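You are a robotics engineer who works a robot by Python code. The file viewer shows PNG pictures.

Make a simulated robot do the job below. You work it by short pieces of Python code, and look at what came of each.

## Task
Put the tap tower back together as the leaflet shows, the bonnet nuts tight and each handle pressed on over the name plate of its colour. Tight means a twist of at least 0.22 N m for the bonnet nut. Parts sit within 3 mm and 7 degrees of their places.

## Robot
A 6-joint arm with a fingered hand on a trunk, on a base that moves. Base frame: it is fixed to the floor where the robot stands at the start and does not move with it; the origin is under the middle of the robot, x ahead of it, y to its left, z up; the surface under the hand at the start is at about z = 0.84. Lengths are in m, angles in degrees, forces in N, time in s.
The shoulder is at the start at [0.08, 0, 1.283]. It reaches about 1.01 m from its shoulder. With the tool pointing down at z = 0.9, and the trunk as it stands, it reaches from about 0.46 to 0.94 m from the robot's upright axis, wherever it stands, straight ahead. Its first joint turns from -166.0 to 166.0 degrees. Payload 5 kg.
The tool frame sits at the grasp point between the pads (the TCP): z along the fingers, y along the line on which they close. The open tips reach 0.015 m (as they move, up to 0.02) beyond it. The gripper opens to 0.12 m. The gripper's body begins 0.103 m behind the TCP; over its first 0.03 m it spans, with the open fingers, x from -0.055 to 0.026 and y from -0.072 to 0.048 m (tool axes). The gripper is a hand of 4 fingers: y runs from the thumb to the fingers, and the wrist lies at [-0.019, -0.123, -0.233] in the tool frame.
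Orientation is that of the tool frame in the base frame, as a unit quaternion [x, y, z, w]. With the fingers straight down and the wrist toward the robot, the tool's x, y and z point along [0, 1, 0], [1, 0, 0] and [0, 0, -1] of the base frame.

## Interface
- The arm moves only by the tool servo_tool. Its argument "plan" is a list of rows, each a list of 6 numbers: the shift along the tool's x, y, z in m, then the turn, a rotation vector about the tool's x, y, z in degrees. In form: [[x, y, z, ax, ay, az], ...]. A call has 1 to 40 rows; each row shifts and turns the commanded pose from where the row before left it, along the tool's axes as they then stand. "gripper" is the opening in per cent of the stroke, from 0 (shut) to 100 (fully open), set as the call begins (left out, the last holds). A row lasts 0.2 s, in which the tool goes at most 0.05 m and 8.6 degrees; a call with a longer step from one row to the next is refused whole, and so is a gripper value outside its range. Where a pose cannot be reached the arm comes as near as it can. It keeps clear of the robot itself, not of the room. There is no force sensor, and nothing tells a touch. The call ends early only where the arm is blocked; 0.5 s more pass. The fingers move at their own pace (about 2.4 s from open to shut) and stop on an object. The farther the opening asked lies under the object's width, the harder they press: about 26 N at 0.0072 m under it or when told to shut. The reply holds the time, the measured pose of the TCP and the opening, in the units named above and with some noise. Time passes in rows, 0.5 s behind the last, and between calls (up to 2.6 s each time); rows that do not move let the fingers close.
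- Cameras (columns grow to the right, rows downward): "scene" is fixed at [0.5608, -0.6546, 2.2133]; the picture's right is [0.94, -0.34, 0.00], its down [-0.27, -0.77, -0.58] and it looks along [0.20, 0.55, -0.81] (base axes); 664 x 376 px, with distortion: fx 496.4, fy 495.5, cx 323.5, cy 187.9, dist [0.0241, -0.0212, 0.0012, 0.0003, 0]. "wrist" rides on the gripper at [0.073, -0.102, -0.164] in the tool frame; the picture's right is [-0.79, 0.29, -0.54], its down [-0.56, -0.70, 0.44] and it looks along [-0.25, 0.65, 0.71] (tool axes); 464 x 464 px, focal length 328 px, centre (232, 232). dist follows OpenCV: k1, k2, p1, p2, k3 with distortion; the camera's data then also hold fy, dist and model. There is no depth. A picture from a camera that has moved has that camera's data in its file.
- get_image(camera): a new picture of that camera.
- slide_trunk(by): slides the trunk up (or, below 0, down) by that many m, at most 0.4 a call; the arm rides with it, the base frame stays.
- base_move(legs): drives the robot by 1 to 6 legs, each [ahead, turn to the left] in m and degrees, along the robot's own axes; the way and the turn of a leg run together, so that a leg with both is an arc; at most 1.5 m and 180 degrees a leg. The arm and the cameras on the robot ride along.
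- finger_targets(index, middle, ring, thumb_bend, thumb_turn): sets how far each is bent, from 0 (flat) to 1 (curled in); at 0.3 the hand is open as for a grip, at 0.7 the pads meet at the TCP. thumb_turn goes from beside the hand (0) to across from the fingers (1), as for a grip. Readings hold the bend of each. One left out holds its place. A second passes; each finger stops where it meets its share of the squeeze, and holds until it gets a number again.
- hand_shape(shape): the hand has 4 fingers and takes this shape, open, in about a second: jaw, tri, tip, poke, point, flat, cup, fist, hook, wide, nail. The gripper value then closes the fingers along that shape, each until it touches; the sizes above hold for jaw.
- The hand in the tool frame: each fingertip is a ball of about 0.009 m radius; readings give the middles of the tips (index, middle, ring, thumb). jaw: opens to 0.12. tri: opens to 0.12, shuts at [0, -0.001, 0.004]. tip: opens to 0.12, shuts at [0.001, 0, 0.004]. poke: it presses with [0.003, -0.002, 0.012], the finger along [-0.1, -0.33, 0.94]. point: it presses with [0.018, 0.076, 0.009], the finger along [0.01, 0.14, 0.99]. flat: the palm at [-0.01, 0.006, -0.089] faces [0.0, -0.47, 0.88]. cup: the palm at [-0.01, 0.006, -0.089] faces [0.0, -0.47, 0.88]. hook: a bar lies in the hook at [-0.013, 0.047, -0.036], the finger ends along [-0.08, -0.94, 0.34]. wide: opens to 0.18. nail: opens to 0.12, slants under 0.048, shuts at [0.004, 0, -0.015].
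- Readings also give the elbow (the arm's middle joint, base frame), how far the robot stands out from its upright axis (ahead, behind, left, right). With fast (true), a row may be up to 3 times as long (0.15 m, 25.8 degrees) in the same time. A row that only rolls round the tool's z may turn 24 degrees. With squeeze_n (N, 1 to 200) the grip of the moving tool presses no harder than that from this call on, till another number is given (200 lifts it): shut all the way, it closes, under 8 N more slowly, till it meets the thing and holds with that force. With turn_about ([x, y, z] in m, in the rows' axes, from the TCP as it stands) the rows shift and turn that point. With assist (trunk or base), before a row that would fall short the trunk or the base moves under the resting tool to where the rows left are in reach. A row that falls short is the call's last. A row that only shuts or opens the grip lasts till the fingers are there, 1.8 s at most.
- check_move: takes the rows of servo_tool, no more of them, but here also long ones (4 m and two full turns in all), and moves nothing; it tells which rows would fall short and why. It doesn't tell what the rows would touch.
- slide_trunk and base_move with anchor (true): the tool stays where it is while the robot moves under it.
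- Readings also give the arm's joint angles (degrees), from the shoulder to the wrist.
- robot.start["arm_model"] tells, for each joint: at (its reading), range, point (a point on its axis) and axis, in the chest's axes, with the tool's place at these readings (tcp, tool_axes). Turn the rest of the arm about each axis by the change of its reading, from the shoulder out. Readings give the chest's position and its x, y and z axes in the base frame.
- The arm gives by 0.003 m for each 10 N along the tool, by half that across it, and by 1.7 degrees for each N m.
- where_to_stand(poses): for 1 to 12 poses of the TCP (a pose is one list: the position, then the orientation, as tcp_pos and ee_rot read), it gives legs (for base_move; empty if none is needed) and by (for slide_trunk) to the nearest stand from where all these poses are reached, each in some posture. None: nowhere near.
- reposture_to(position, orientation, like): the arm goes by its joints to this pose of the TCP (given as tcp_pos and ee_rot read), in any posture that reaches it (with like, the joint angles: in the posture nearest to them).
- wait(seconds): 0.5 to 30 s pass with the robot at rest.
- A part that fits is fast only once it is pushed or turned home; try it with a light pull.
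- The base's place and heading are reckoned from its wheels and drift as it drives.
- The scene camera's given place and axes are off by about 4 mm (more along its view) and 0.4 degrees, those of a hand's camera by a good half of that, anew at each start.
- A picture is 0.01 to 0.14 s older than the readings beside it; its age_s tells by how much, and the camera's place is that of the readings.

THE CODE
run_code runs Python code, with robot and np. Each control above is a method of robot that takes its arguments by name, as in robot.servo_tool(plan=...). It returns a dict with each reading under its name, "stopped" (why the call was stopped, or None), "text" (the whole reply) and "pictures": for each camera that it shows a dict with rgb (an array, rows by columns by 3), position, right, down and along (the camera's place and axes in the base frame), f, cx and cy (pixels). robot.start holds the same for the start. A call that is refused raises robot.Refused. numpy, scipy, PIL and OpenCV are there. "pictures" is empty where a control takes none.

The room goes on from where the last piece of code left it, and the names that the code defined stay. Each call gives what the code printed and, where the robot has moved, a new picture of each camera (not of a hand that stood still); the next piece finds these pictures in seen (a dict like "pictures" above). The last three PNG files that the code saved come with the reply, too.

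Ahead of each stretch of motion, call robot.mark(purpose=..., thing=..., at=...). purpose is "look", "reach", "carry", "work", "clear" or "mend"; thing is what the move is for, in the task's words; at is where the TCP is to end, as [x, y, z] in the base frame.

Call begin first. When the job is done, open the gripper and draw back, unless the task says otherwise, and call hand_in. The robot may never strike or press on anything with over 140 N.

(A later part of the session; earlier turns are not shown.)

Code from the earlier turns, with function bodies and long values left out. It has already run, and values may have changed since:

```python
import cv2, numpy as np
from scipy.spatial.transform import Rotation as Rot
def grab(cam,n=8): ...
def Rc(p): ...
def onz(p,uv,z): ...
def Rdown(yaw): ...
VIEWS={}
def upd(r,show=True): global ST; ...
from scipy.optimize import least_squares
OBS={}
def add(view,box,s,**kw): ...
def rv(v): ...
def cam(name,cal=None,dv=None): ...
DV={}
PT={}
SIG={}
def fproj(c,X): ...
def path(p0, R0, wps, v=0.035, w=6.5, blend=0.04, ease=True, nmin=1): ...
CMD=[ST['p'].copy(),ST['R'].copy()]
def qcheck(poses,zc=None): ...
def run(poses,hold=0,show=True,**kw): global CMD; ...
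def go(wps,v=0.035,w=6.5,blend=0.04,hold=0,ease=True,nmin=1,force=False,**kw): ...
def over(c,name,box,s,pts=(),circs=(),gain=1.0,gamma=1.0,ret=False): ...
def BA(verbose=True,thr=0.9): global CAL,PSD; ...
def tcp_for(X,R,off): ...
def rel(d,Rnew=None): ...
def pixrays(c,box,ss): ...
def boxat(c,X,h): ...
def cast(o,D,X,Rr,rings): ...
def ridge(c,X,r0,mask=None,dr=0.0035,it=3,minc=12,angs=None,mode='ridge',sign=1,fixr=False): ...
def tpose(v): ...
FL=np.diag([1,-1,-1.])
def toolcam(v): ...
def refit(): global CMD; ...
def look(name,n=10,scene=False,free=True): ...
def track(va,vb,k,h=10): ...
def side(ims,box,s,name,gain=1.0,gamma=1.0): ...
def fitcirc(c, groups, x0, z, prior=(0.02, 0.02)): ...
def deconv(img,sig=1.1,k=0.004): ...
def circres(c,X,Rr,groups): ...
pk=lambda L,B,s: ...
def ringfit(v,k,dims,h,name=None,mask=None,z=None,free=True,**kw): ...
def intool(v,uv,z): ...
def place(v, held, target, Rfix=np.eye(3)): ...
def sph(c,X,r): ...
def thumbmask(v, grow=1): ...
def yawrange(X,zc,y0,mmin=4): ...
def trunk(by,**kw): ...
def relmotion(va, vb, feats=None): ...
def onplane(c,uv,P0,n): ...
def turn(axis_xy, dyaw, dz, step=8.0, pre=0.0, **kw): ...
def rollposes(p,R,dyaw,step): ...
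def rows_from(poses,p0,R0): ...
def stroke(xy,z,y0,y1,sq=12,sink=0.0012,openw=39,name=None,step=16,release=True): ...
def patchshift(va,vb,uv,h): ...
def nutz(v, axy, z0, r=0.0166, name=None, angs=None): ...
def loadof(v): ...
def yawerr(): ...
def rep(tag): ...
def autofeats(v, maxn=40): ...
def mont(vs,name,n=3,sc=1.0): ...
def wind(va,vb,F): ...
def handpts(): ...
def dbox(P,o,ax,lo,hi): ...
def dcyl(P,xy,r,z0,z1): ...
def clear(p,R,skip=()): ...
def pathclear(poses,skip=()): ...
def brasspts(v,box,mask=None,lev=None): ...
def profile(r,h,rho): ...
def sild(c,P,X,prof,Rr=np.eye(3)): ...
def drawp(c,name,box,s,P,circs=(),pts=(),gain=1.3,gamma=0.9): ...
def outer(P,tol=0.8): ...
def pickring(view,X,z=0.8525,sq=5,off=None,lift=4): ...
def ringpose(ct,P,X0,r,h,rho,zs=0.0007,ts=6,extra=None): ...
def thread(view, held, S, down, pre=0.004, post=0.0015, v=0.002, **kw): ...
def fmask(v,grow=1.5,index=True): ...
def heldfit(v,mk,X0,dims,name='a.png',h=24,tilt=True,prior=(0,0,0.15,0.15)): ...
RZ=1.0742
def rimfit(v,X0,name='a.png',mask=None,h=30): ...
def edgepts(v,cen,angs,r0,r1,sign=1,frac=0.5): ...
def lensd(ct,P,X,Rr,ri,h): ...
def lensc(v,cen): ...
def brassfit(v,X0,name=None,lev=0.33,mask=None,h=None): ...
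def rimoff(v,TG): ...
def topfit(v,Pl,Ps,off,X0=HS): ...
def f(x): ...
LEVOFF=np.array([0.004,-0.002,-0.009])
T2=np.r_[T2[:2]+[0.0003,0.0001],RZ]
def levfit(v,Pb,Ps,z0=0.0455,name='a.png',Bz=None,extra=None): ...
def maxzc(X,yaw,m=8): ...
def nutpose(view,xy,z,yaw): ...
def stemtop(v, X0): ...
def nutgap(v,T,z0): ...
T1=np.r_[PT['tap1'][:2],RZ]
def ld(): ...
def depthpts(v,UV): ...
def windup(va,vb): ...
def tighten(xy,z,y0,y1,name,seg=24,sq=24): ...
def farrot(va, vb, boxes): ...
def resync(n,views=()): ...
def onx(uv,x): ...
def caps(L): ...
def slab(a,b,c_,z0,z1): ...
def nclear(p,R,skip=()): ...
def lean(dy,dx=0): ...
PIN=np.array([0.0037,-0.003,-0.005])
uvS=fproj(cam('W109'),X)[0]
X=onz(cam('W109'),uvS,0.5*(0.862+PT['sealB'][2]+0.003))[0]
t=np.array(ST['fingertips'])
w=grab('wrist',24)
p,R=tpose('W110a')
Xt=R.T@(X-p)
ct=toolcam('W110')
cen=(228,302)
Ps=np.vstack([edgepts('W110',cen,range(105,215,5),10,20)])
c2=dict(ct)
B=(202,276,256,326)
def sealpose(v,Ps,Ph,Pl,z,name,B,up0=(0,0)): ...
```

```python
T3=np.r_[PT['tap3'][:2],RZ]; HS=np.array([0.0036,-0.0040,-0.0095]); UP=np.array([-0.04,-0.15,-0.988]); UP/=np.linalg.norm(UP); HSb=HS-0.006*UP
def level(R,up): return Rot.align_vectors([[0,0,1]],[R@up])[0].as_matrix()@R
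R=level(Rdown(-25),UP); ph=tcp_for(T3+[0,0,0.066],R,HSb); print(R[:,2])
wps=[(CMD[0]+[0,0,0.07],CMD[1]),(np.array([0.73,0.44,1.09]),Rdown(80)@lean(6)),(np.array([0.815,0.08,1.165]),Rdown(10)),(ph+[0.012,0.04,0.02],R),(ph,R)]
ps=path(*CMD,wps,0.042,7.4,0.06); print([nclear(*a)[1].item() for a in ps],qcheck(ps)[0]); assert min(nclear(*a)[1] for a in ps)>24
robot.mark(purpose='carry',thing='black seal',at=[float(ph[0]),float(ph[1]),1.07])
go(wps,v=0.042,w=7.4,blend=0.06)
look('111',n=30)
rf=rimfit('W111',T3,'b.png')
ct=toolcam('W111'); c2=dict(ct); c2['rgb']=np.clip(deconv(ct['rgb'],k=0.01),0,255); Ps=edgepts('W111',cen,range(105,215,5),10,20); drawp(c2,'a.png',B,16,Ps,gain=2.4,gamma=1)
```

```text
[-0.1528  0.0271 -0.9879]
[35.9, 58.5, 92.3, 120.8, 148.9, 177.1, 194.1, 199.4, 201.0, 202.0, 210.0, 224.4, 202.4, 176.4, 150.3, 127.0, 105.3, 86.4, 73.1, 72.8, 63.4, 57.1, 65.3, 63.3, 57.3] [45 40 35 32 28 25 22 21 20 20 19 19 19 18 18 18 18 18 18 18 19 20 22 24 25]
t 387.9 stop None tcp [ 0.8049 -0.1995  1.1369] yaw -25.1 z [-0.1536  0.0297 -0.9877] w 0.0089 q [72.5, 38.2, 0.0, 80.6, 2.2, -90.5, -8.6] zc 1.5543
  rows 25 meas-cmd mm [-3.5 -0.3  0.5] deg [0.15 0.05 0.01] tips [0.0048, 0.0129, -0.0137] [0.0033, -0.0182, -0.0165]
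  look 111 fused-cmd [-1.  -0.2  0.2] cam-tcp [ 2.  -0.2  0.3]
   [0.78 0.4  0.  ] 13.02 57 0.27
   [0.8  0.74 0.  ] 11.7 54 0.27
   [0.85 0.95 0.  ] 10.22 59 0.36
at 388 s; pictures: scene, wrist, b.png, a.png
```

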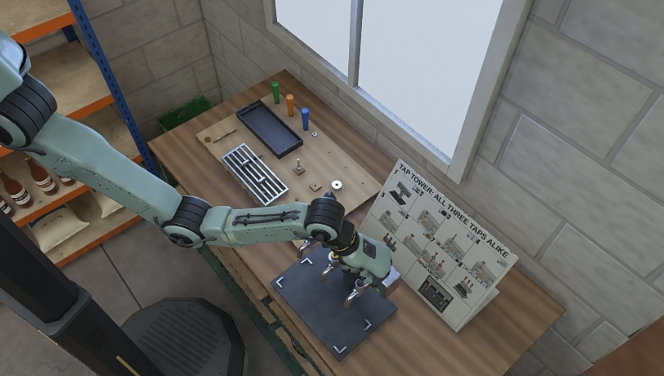

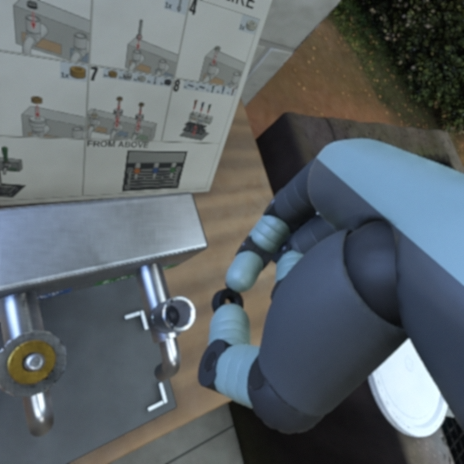

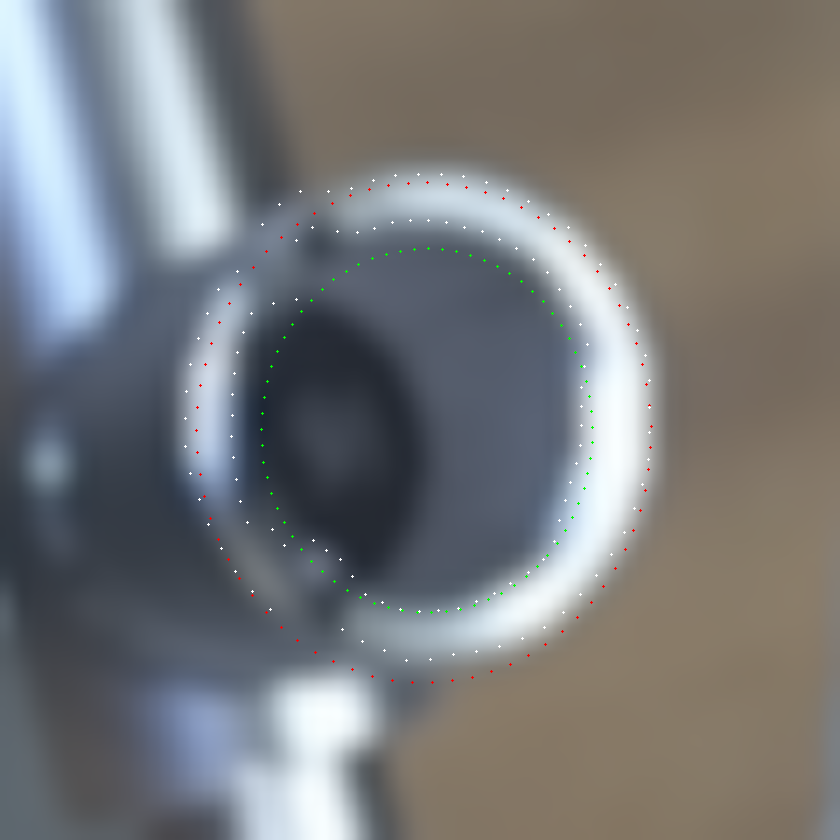

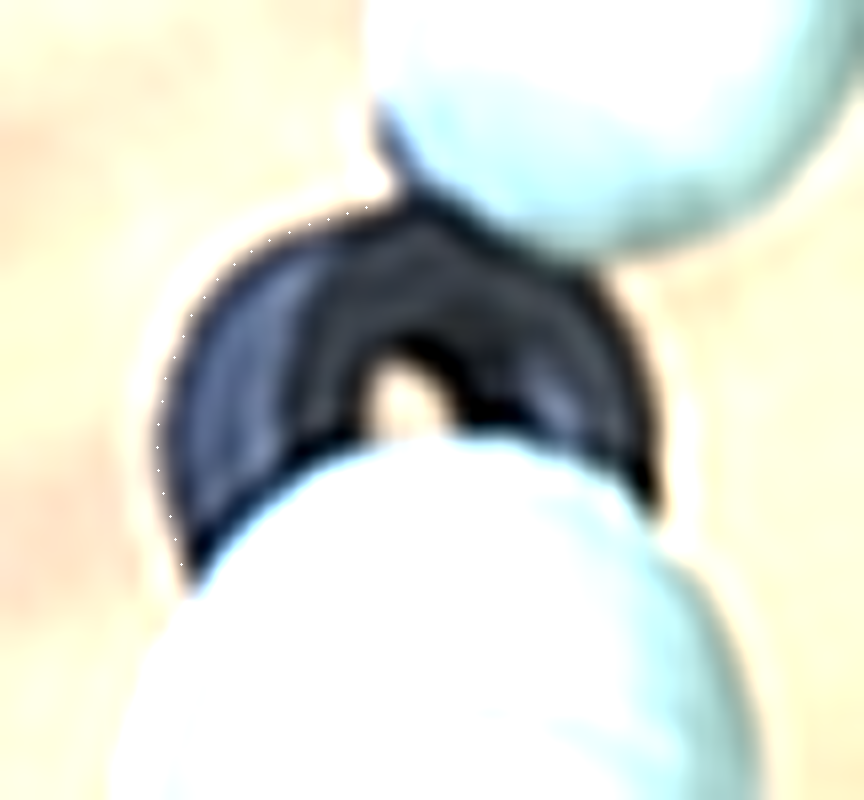

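```python
Ps=np.vstack([edgepts('W111',cen,range(108,215,5),10,20),edgepts('W111',cen,range(-14,42,4),10,19)])
Ph=edgepts('W111',(227,301.3),range(0,200,25),0.5,5,sign=-1); print(Ph.round(1))
sp=sealpose('W111',Ps,Ph,np.array(pk([(325,268),(292,320),(275,400)],B,16)),-0.0095,'a.png',B)
mk=fmask('W111',grow=1.0)
print(heldfit('W111',mk,HS,(0.0088,0.0037,0.006),name='b.png',prior=(0,0,0.02,0.02),h=22))
mk110=mk
print('check W110a, true up (-0.156,0):',heldfit('W110a',mk&fmask('W110a'),Xt,(0.0088,0.0037,0.006),name=None,prior=(0,0,0.02,0.02),h=22))
c=cam('W111'); TG=rf[0]; over(c,'c.png',boxat(c,TG,26),14,circs=[(TG,0.0129),(TG-[0,0,0.023],0.0094),(TG-[0,0,0.017],0.0088)],gain=1.6,gamma=0.8)
```

```text
[[229.5 301.3]
 [229.  300.3]
 [228.4 299.6]
 [227.6 298.9]
 [226.5 298.7]
 [225.5 299.1]
 [224.9 300.1]
 [224.8 301.1]]
W111 top [ 0.0035 -0.0044 -0.0095] up [-0.064 -0.203 -0.977] bottom [ 0.0039 -0.0032 -0.0036] sd [0.1 0.2 2.  1.4] rms 0.62
(array([ 0.0035, -0.0043, -0.0095]), array([-0.0802, -0.2025, -0.976 ]), array([-11.6969,  -4.6325]), 6.6726366105876815)
check W110a, true up (-0.156,0): (array([ 0.003 , -0.0029, -0.01  ]), array([-0.0862, -0.0276, -0.9959]), array([-1.5828, -4.9448]), 3.7470566842154374)
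at 388 s; pictures: a.png, b.png, c.png
```

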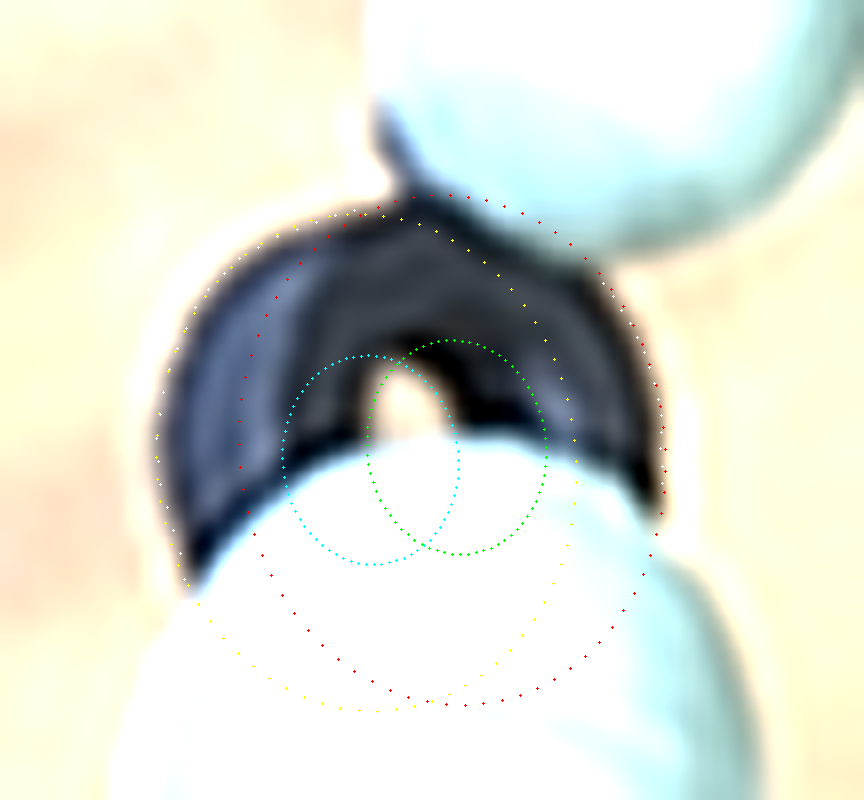

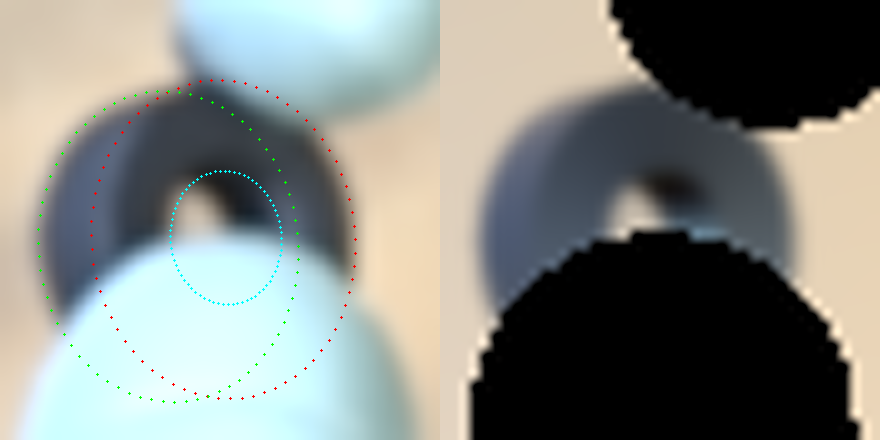

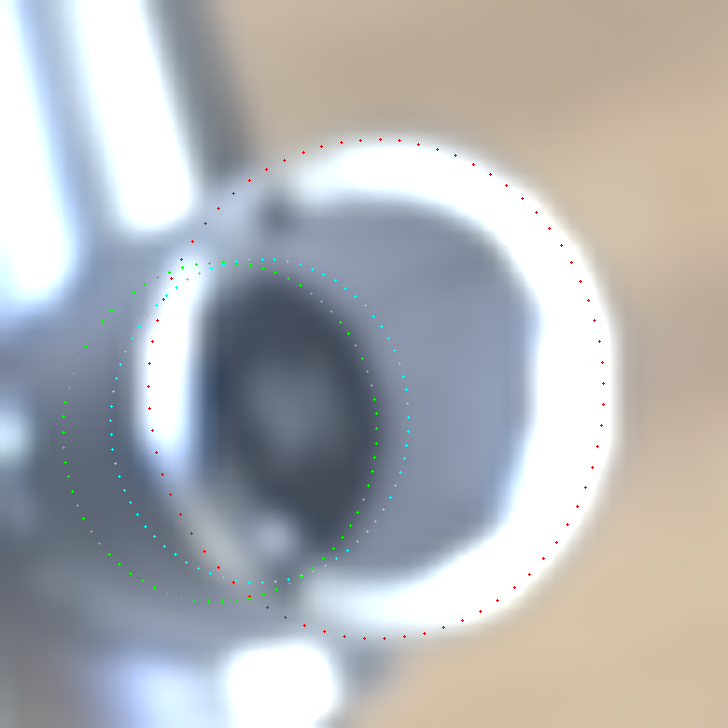

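```python
OBS[('W111','tap3')]=fproj(cam('W111'),rf[0]+[-0.0001,-0.0003,0])[0]; SIG[('W111','tap3')]=0.4
TG=rf[0]+[-0.0002,-0.0003,0]; HSb=np.array([0.0036,-0.0028,-0.003]); UP=np.array([-0.095,-0.165,-0.982]); UP/=np.linalg.norm(UP)
Rf=Rot.align_vectors([[0,0,1]],[tpose('W111')[1]@UP])[0].as_matrix()
B2=np.r_[T2[:2],1.0898]; b0=brassfit('W111',B2); print(b0,rimoff('W111',TG))
p,R=place('W111',HSb,TG+[0,0,0.003],Rf)
go([(p+[0,0,0.012],R),(p,R)],v=0.02,blend=0.006,nmin=5)
look('112',n=16)
b1=brassfit('W112',B2,'b.png'); print(b1,(1000*(b1[0]-b0[0])).round(2),rimoff('W112',TG))
c=cam('W112'); p,R=tpose('W112'); Ru=Rot.align_vectors([R@UP],[[0,0,1]])[0].as_matrix()
c2=dict(c); c2['rgb']=np.clip(deconv(c['rgb'],k=0.01),0,255)
over(c2,'a.png',(190,265,265,335),13,circs=[(TG,0.0129),(TG,0.0094),(p+R@HSb,0.0088,Ru),(p+R@(HSb+0.006*UP),0.0088,Ru)],gain=1.6)
print((1000*(p+R@HSb-TG)).round(2))
```

```text
(array([ 0.7742, -0.1057,  1.0898]), np.float64(10.762404306583289), np.float64(0.18582329888809018)) [12.38, 12.29, 12.34, 12.27, 12.29]
t 389.4 stop None tcp [ 0.8093 -0.1989  1.0736] yaw -25.7 z [-0.186  -0.0189 -0.9824] w 0.0086 q [70.7, 35.6, 0.0, 74.5, -1.7, -81.8, -8.5] zc 1.5543
  rows 6 meas-cmd mm [-0.6 -0.2 -0.3] deg [-0.02 -0.14  0.  ] tips [0.0048, 0.0129, -0.0137] [0.0033, -0.0182, -0.0165]
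  look 112 fused-cmd [-0.2  0.  -0.2] cam-tcp [-0.3  0.4 -0.8]
(array([ 0.7725, -0.1058,  1.0898]), np.float64(10.848290007353633), np.float64(0.37920897982154167)) [-1.72 -0.14  0.  ] [12.44, 12.46, 12.69, 12.92, 13.04]
[0.51 0.18 2.29]
at 389 s; pictures: scene, wrist, b.png, a.png
```

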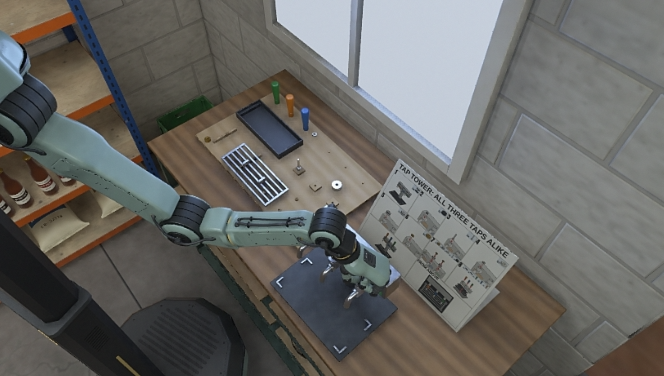

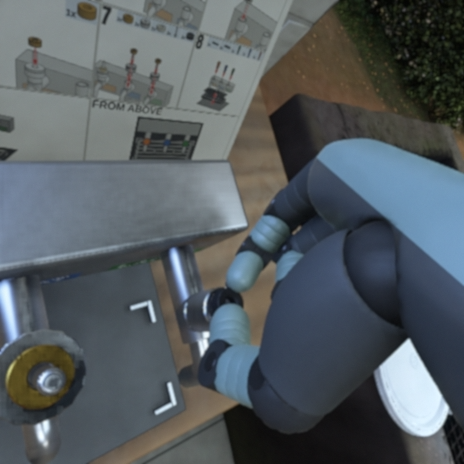

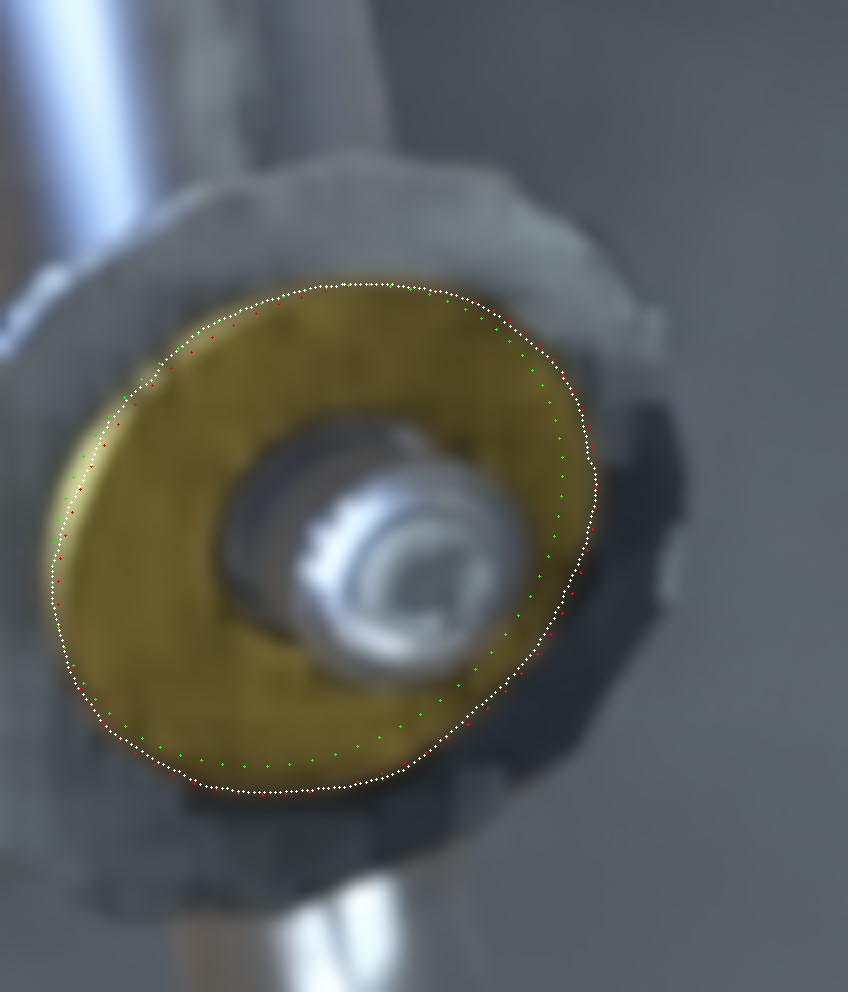

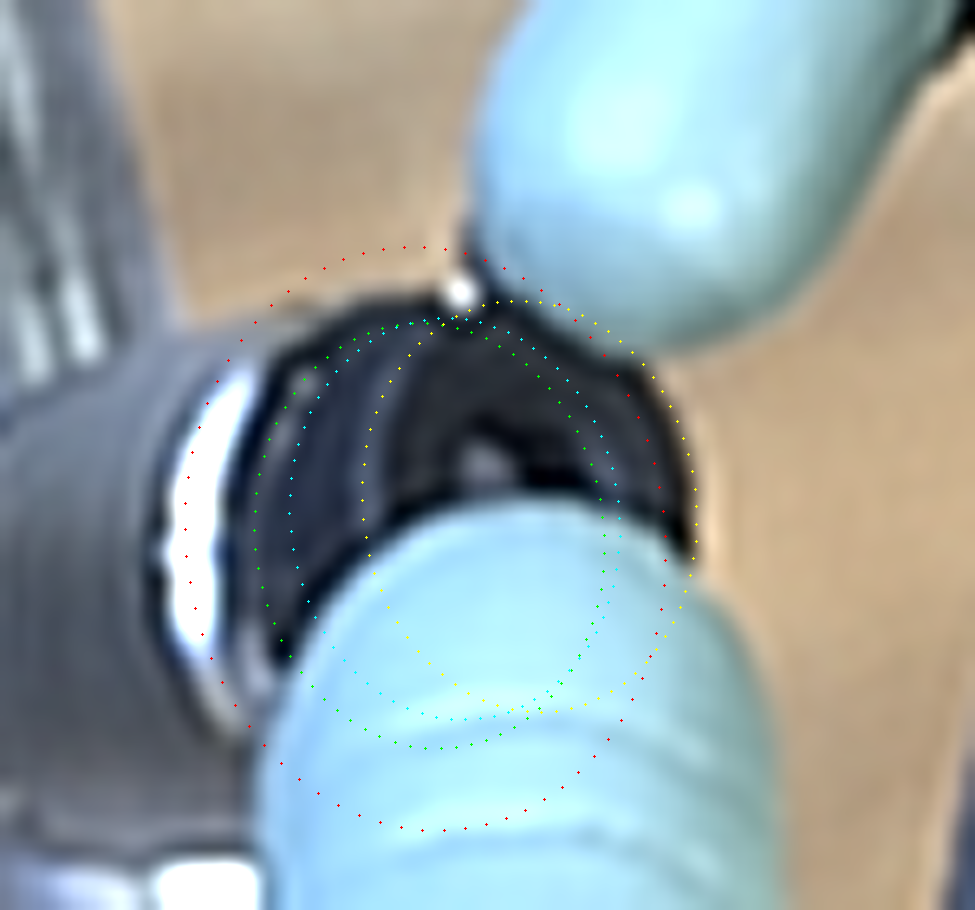

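```python
TG12=TG+[-0.0015,0.00005,0]
p,R=place('W112',HSb,TG12); print((1000*(p-CMD[0])).round(2))
run([(p+[0,0,0.002],R),(p+[0,0,0.0012],R),(p+[0,0,0.0007],R)])
look('113',n=16,free=False)
def rimest(v,TG,ref,b0,B2):
    o=np.array(rimoff(v,TG))-np.array(ref); th=np.radians(np.arange(86,120,8)); d=np.linalg.lstsq(np.c_[np.cos(th),np.sin(th)],o,rcond=None)[0]
    b=1000*(brassfit(v,B2)[0]-b0[0])[:2]; print('highlight',d.round(2),'ring',b.round(2)); return TG+np.r_[0.3*d[0]+0.7*b[0],0.6*d[1]+0.4*b[1],0]/1000
REF=rimoff('W111',TG); TGn=rimest('W113',TG,REF,b0,B2)
c=cam('W113'); p,R=tpose('W113'); c2=dict(c); c2['rgb']=np.clip(deconv(c['rgb'],k=0.01),0,255)
over(c2,'a.png',(190,265,265,335),13,circs=[(TGn,0.0129),(TGn,0.0094),(p+R@HSb,0.0088,Ru),(p+R@(HSb+0.006*UP),0.0088,Ru)],gain=1.6)
print((1000*(p+R@HSb-TGn)).round(2))
```

```text
[-2.01 -0.13 -2.29]
t 390.3 stop None tcp [ 0.8089 -0.1982  1.0733] yaw -25.7 z [-0.185  -0.0206 -0.9825] w 0.0086 q [70.8, 35.3, 0.0, 74.8, -1.7, -81.8, -8.6] zc 1.5543
  rows 3 meas-cmd mm [1.4 0.7 1.2] deg [-0.13 -0.18  0.03] tips [0.0048, 0.0129, -0.0137] [0.0033, -0.0182, -0.0165]
  look 113 fused-cmd [0.9 0.7 1.1] cam-tcp [-1.  -0.  -0.1]
highlight [-0.75 -0.43] ring [-0.96 -0.41]
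[0.46 1.13 2.08]
at 390 s; pictures: scene, wrist, a.png
```

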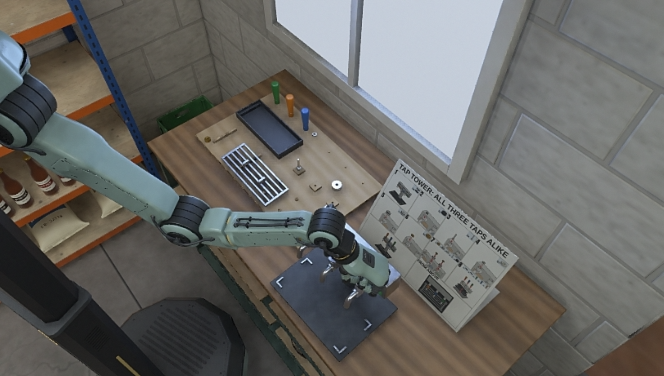

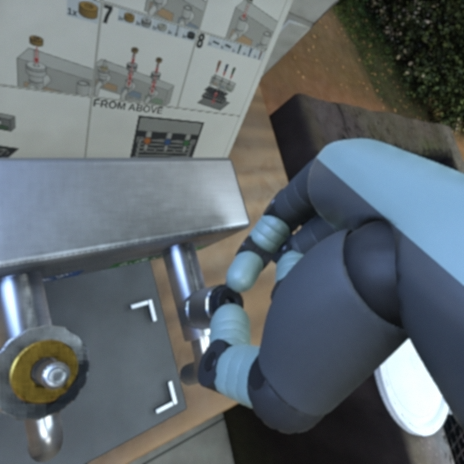

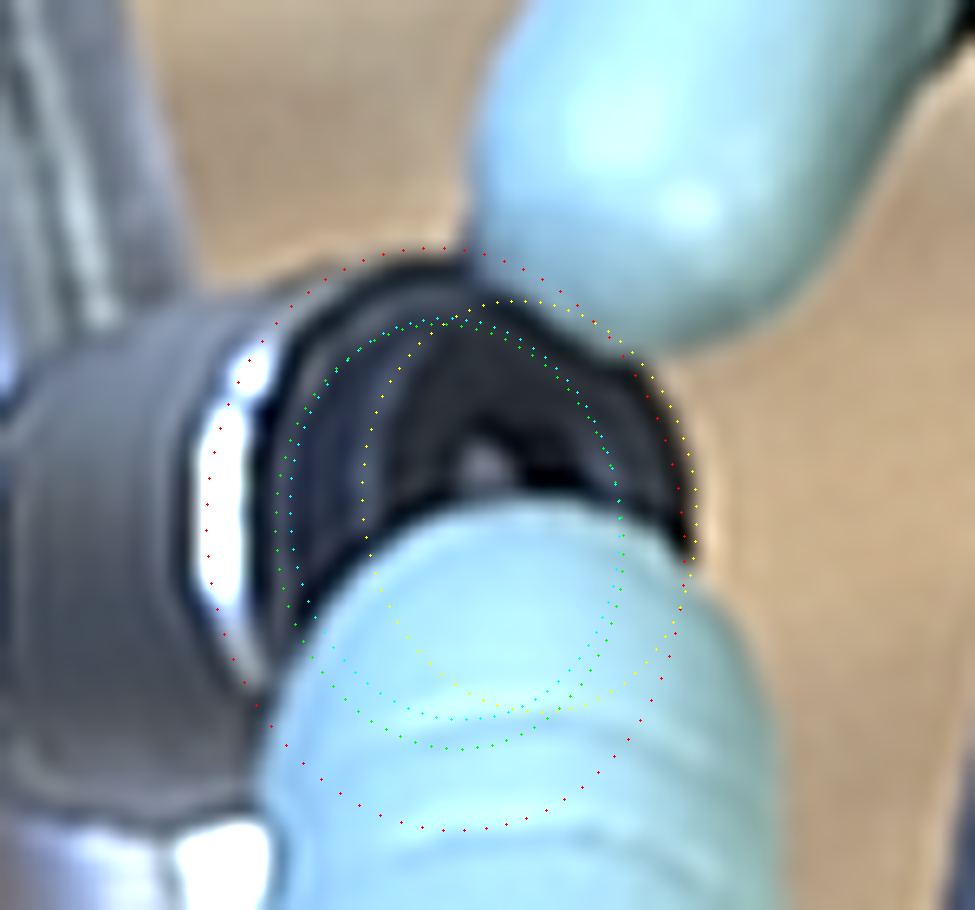

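```python
def track3(va,vb,show=True):
    UV=autofeats(va,80); c=cam(va); ok=[i for i,u in enumerate(UV) if min(np.linalg.norm(u-fproj(c,T+[0,0,-0.015])[0]) for T in (T1,T2,T3))>48]
    F=depthpts(va,UV[ok]); F=F[np.linalg.norm(F-c['position'],axis=1)<1.0] if sum(np.linalg.norm(F-c['position'],axis=1)<1.0)>15 else F
    r=relmotion(va,vb,F)
    if show: print(va,vb,r[0].round(2),r[1].round(2),r[2],round(r[3],2))
    return r
track3('W112','W113')
TGn=rimest('W113',TG,REF,b0,B2); p,R=tpose('W113'); print((1000*(p+R@HSb-TGn)).round(2))
```

```text
W112 W113 [-1.88  0.56 -0.56] [ 0.03 -0.09  0.02] 51 0.49
highlight [-1.5  -0.24] ring [-1.93 -0.4 ]
[0.42 1.05 1.73]
at 390 s; pictures: none, as the robot has not moved
```

```python
p0=CMD[0].copy(); R=CMD[1]
run([(p0+[-0.0004,-0.0009,-0.0005],R),(p0+[-0.0004,-0.0009,-0.0013],R),(p0+[-0.0004,-0.0009,-0.0021],R),(p0+[-0.0004,-0.0009,-0.0028],R)])
look('114',n=16,free=False); track3('W113','W114')
TGn=rimest('W114',TG,REF,b0,B2)
c=cam('W114'); p,R=tpose('W114'); c2=dict(c); c2['rgb']=np.clip(deconv(c['rgb'],k=0.01),0,255)
over(c2,'a.png',(190,265,265,335),13,circs=[(TGn,0.0129),(TGn,0.0094),(p+R@HSb,0.0088,Ru),(p+R@(HSb+0.006*UP),0.0088,Ru)],gain=1.6)
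print((1000*(p+R@HSb-TGn)).round(2))
side([deconv(VIEWS[v]['rgb'],k=0.01).clip(0,255) for v in ('W113','W114')],(195,265,260,335),10,'c.png',gain=2.2)
```

```text
t 391.2 stop None tcp [ 0.8082 -0.2     1.0719] yaw -25.7 z [-0.185  -0.0206 -0.9825] w 0.0094 q [70.9, 35.3, 0.0, 74.5, -1.6, -81.4, -8.6] zc 1.5543
  rows 4 meas-cmd mm [ 1.1 -0.2  2.6] deg [-0.13 -0.18  0.03] tips [0.0055, 0.0121, -0.0147] [0.0033, -0.0182, -0.0165]
  look 114 fused-cmd [0.8 0.6 2.1] cam-tcp [-0.6  1.7 -1. ]
W113 W114 [-0.19 -0.81 -1.4 ] [-0.08 -0.11 -0.02] 49 0.21
highlight [-1.55  0.05] ring [-1.95 -0.11]
[ 0.25 -0.06  0.32]
at 391 s; pictures: scene, wrist, a.png, c.png
```

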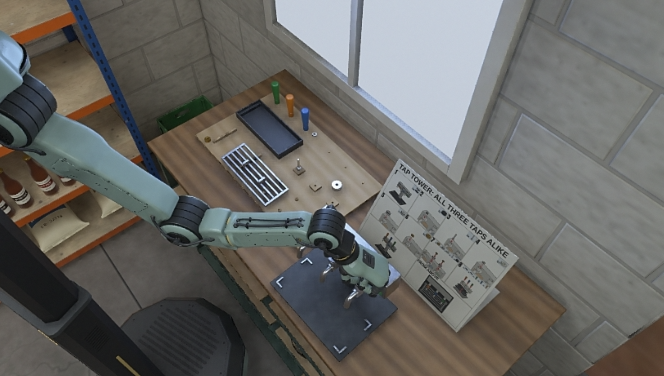

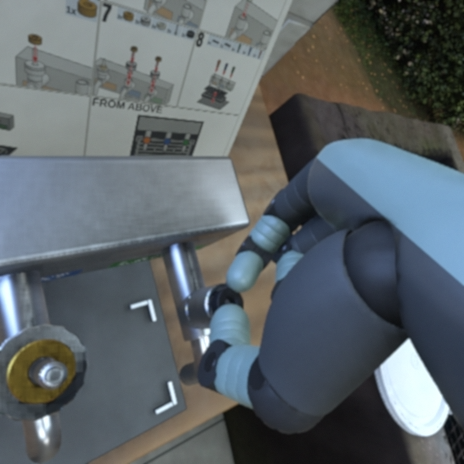

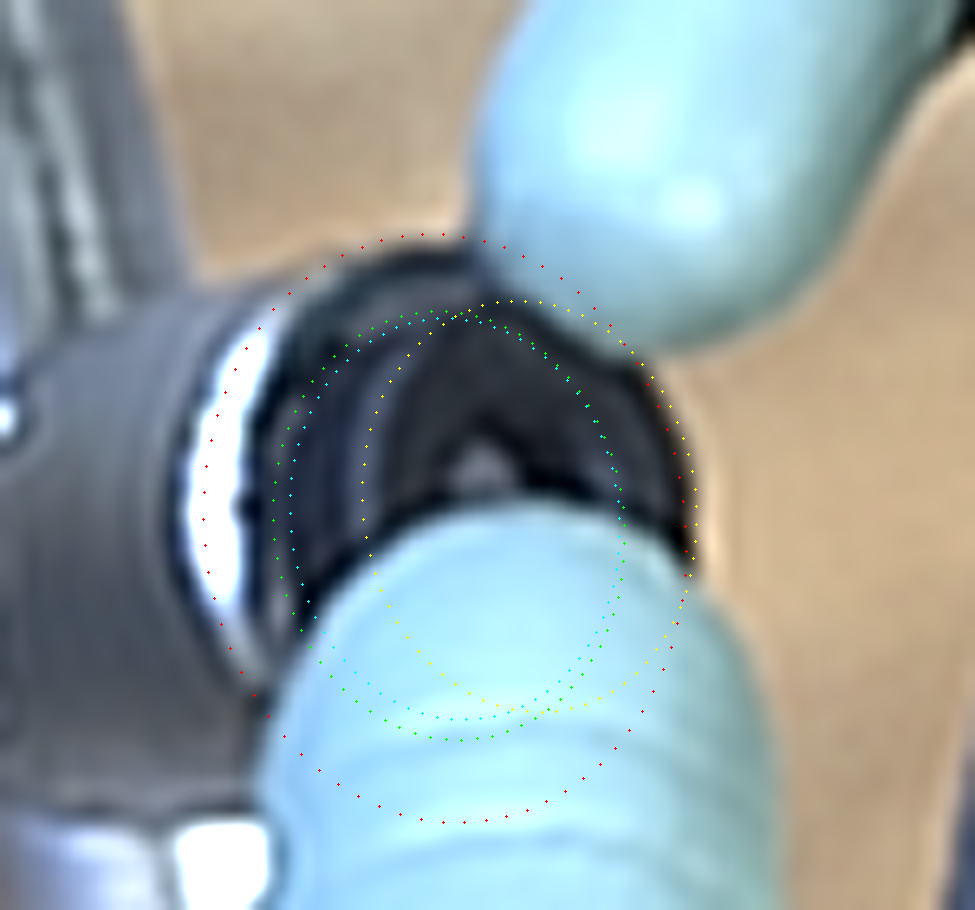

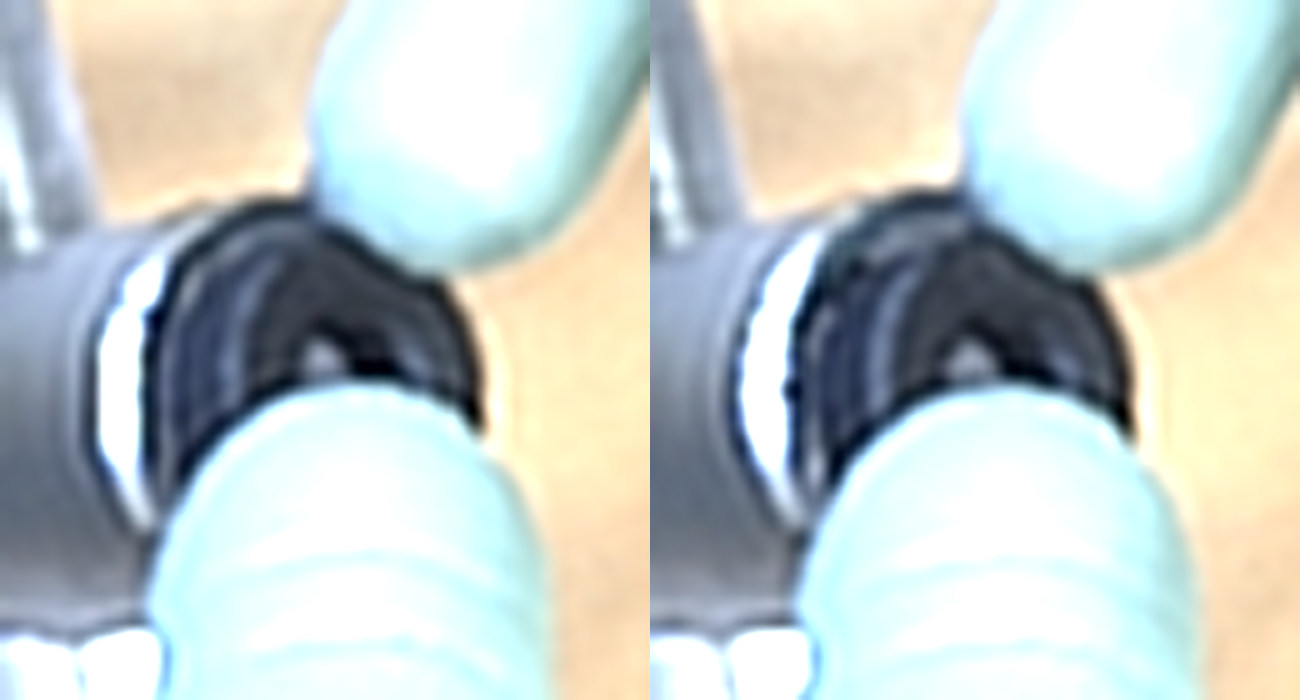

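```python
robot.mark(purpose='clear',thing='black seal',at=[float(CMD[0][0]),float(CMD[0][1]),1.15])
run([rel([0,0,0.0]),rel([0,0,0.0008]),rel([0,0,0.0016])],gripper=20)
look('115',n=12,free=False)
side([deconv(VIEWS[v]['rgb'],k=0.01).clip(0,255) for v in ('W114','W115')],(190,255,265,335),9,'c.png',gain=1.8)
```

```text
t 392.9 stop None tcp [ 0.8083 -0.2001  1.0718] yaw -25.7 z [-0.185  -0.0206 -0.9825] w 0.0249 q [70.9, 35.3, 0.0, 74.5, -1.7, -81.5, -8.7] zc 1.5543
  rows 3 meas-cmd mm [ 1.2 -0.3  0.9] deg [-0.13 -0.18  0.03] tips [0.0036, 0.0222, -0.0155] [0.0025, -0.022, -0.0172]
  look 115 fused-cmd [1.  0.5 0.3] cam-tcp [-0.4  1.7 -1.1]
at 393 s; pictures: scene, wrist, c.png
```

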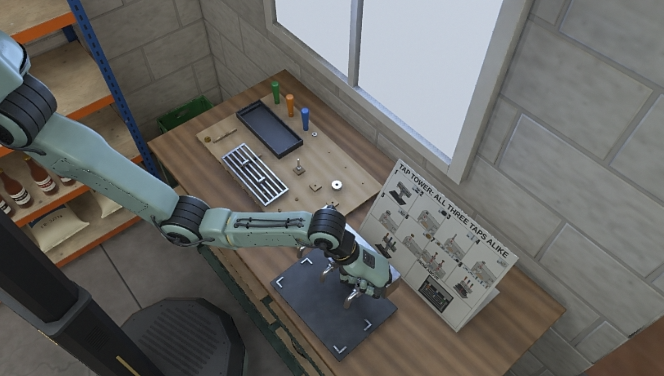

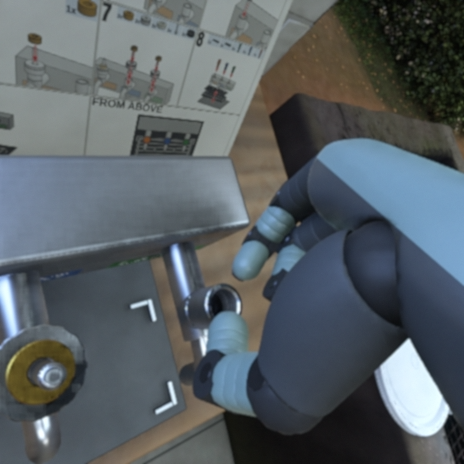

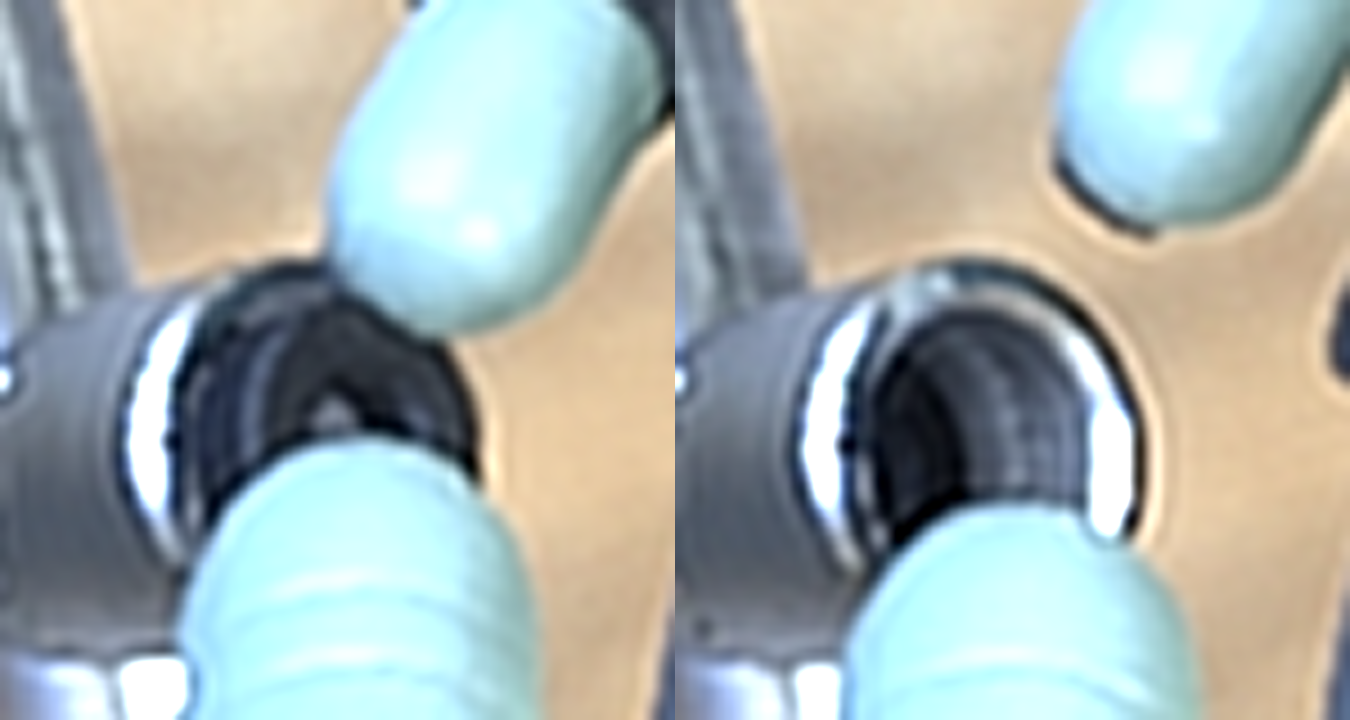

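```python
TGn=rimest('W115',TG,REF,b0,B2)
c=cam('W115'); c2=dict(c); c2['rgb']=np.clip(deconv(c['rgb'],k=0.01),0,255)
over(c2,'b.png',(195,275,255,330),14,circs=[(TGn,0.0129),(TGn-[0,0,0.017],0.0088),(TGn-[0,0,0.023],0.0094)],gain=2.4)
R=Rdown(15); ph=tcp_for(PT['lev3']+[0,0,0.022],R,LEVOFF); p0=CMD[0].copy()
wps=[(np.r_[p0[:2]+[0.01,0.01],1.16],Rdown(-22)),(np.array([0.825,0.16,1.15]),Rdown(0)),(ph+[0,-0.008,0.07],R),(ph,R)]
ps=path(*CMD,wps,0.042,6.5,0.05); print([nclear(*a)[1].item() for a in ps],qcheck(ps)[0]); assert min(nclear(*a,skip=('lev3',))[1] for a in ps[1:])>14
robot.mark(purpose='reach',thing='lever',at=[float(ph[0]),float(ph[1]),0.912])
go(wps,v=0.042,blend=0.05,gripper=17,squeeze_n=200)
look('116',n=12,scene=True)
c=cam('W116'); Bz=(140,250,280,390); over(c,'a.png',Bz,7,pts=[PT['lev3'],PT['lev3']-[0,0,0.0494]],circs=[(PT['lev3'],0.004)],gain=1.2)
```

```text
highlight [-1.01 -0.03] ring [-1.31 -0.19]
[9.2, 35.4, 68.2, 62.5, 53.1, 64.5, 64.0, 72.2, 94.7, 124.9, 151.3, 175.9, 193.5, 196.7, 165.6, 129.6, 97.1, 61.7, 35.9, 23.5] [33 31 29 27 25 24 23 22 22 22 22 24 27 31 36 40 45 51 55 58]
t 397.3 stop None tcp [0.8199 0.357  0.9314] yaw 14.8 z [-0.0028 -0.0004 -1.    ] w 0.0197 q [21.9, 18.0, 0.0, 76.3, -1.7, -57.6, 2.8] zc 1.5543
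  rows 20 meas-cmd mm [-0.5  0.6 -1.8] deg [-0.02  0.16 -0.21] tips [0.0042, 0.0197, -0.0139] [0.0034, -0.0196, -0.0178]
  look 116 fused-cmd [-0.2  0.5 -0.8] cam-tcp [-0.1  0.8 -0.6]
at 397 s; pictures: scene, wrist, b.png, a.png
```

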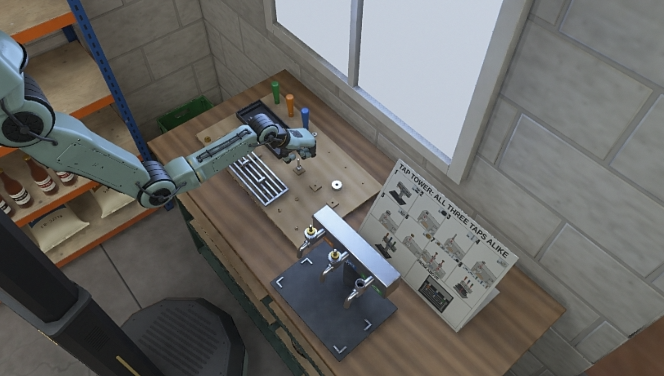

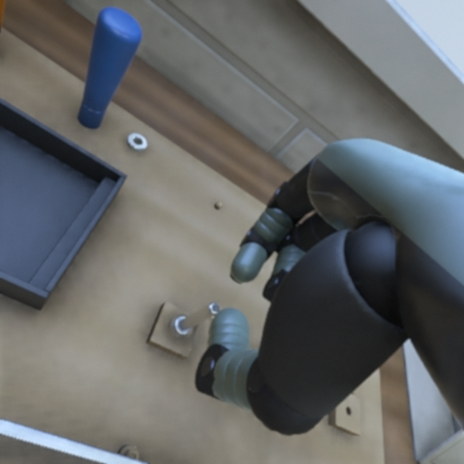

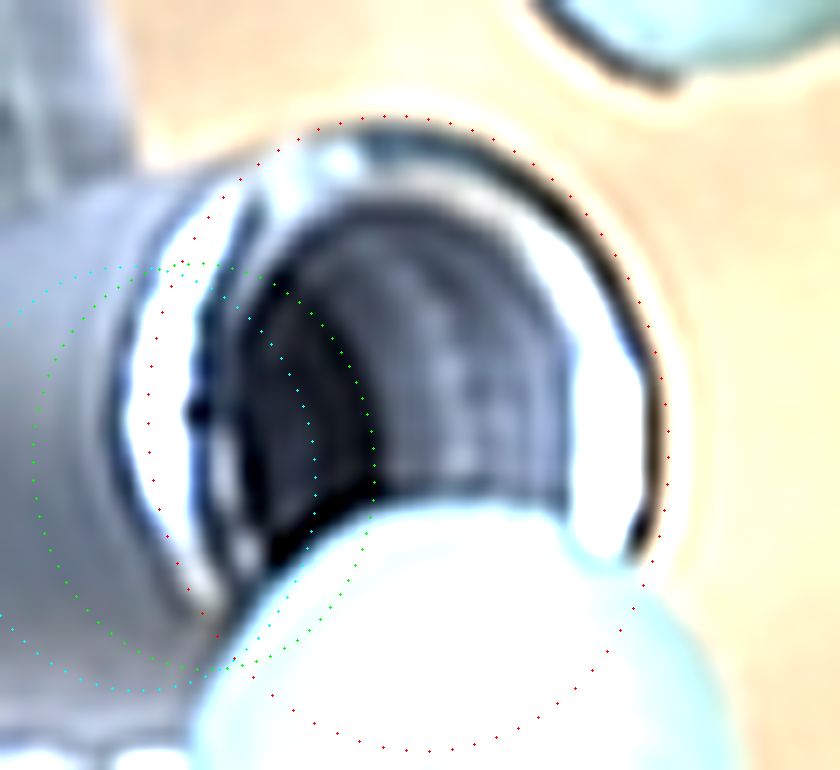

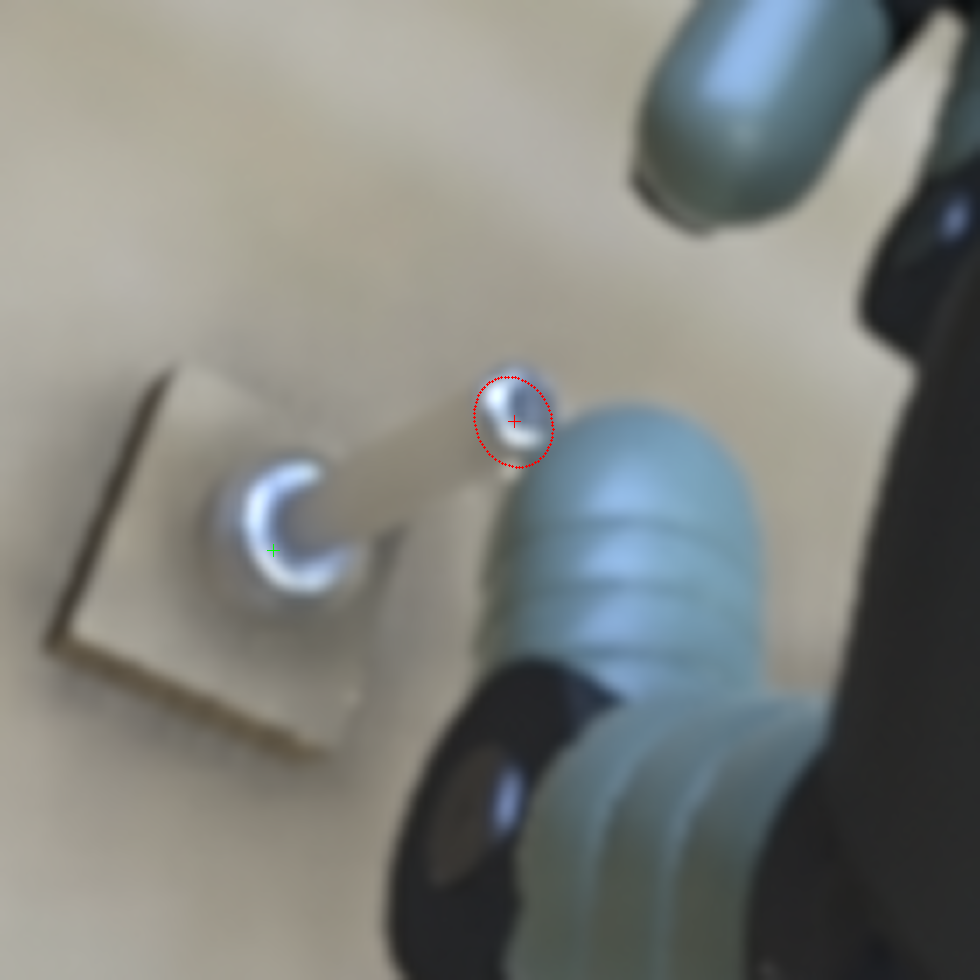

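```python
c=cam('W116'); over(c,'a.png',(0,0,240,320),4,pts=[PT['wash3'],PT['trBR'],PT['trFR'],PT['btop'],PT['pegA'],np.r_[PT['btop'][:2],0.857]],gain=1.4)
over(c,'b.png',(300,370,400,464),6,pts=[PT['bh1']],gain=1.2)
```

```text
at 397 s; pictures: a.png, b.png
```

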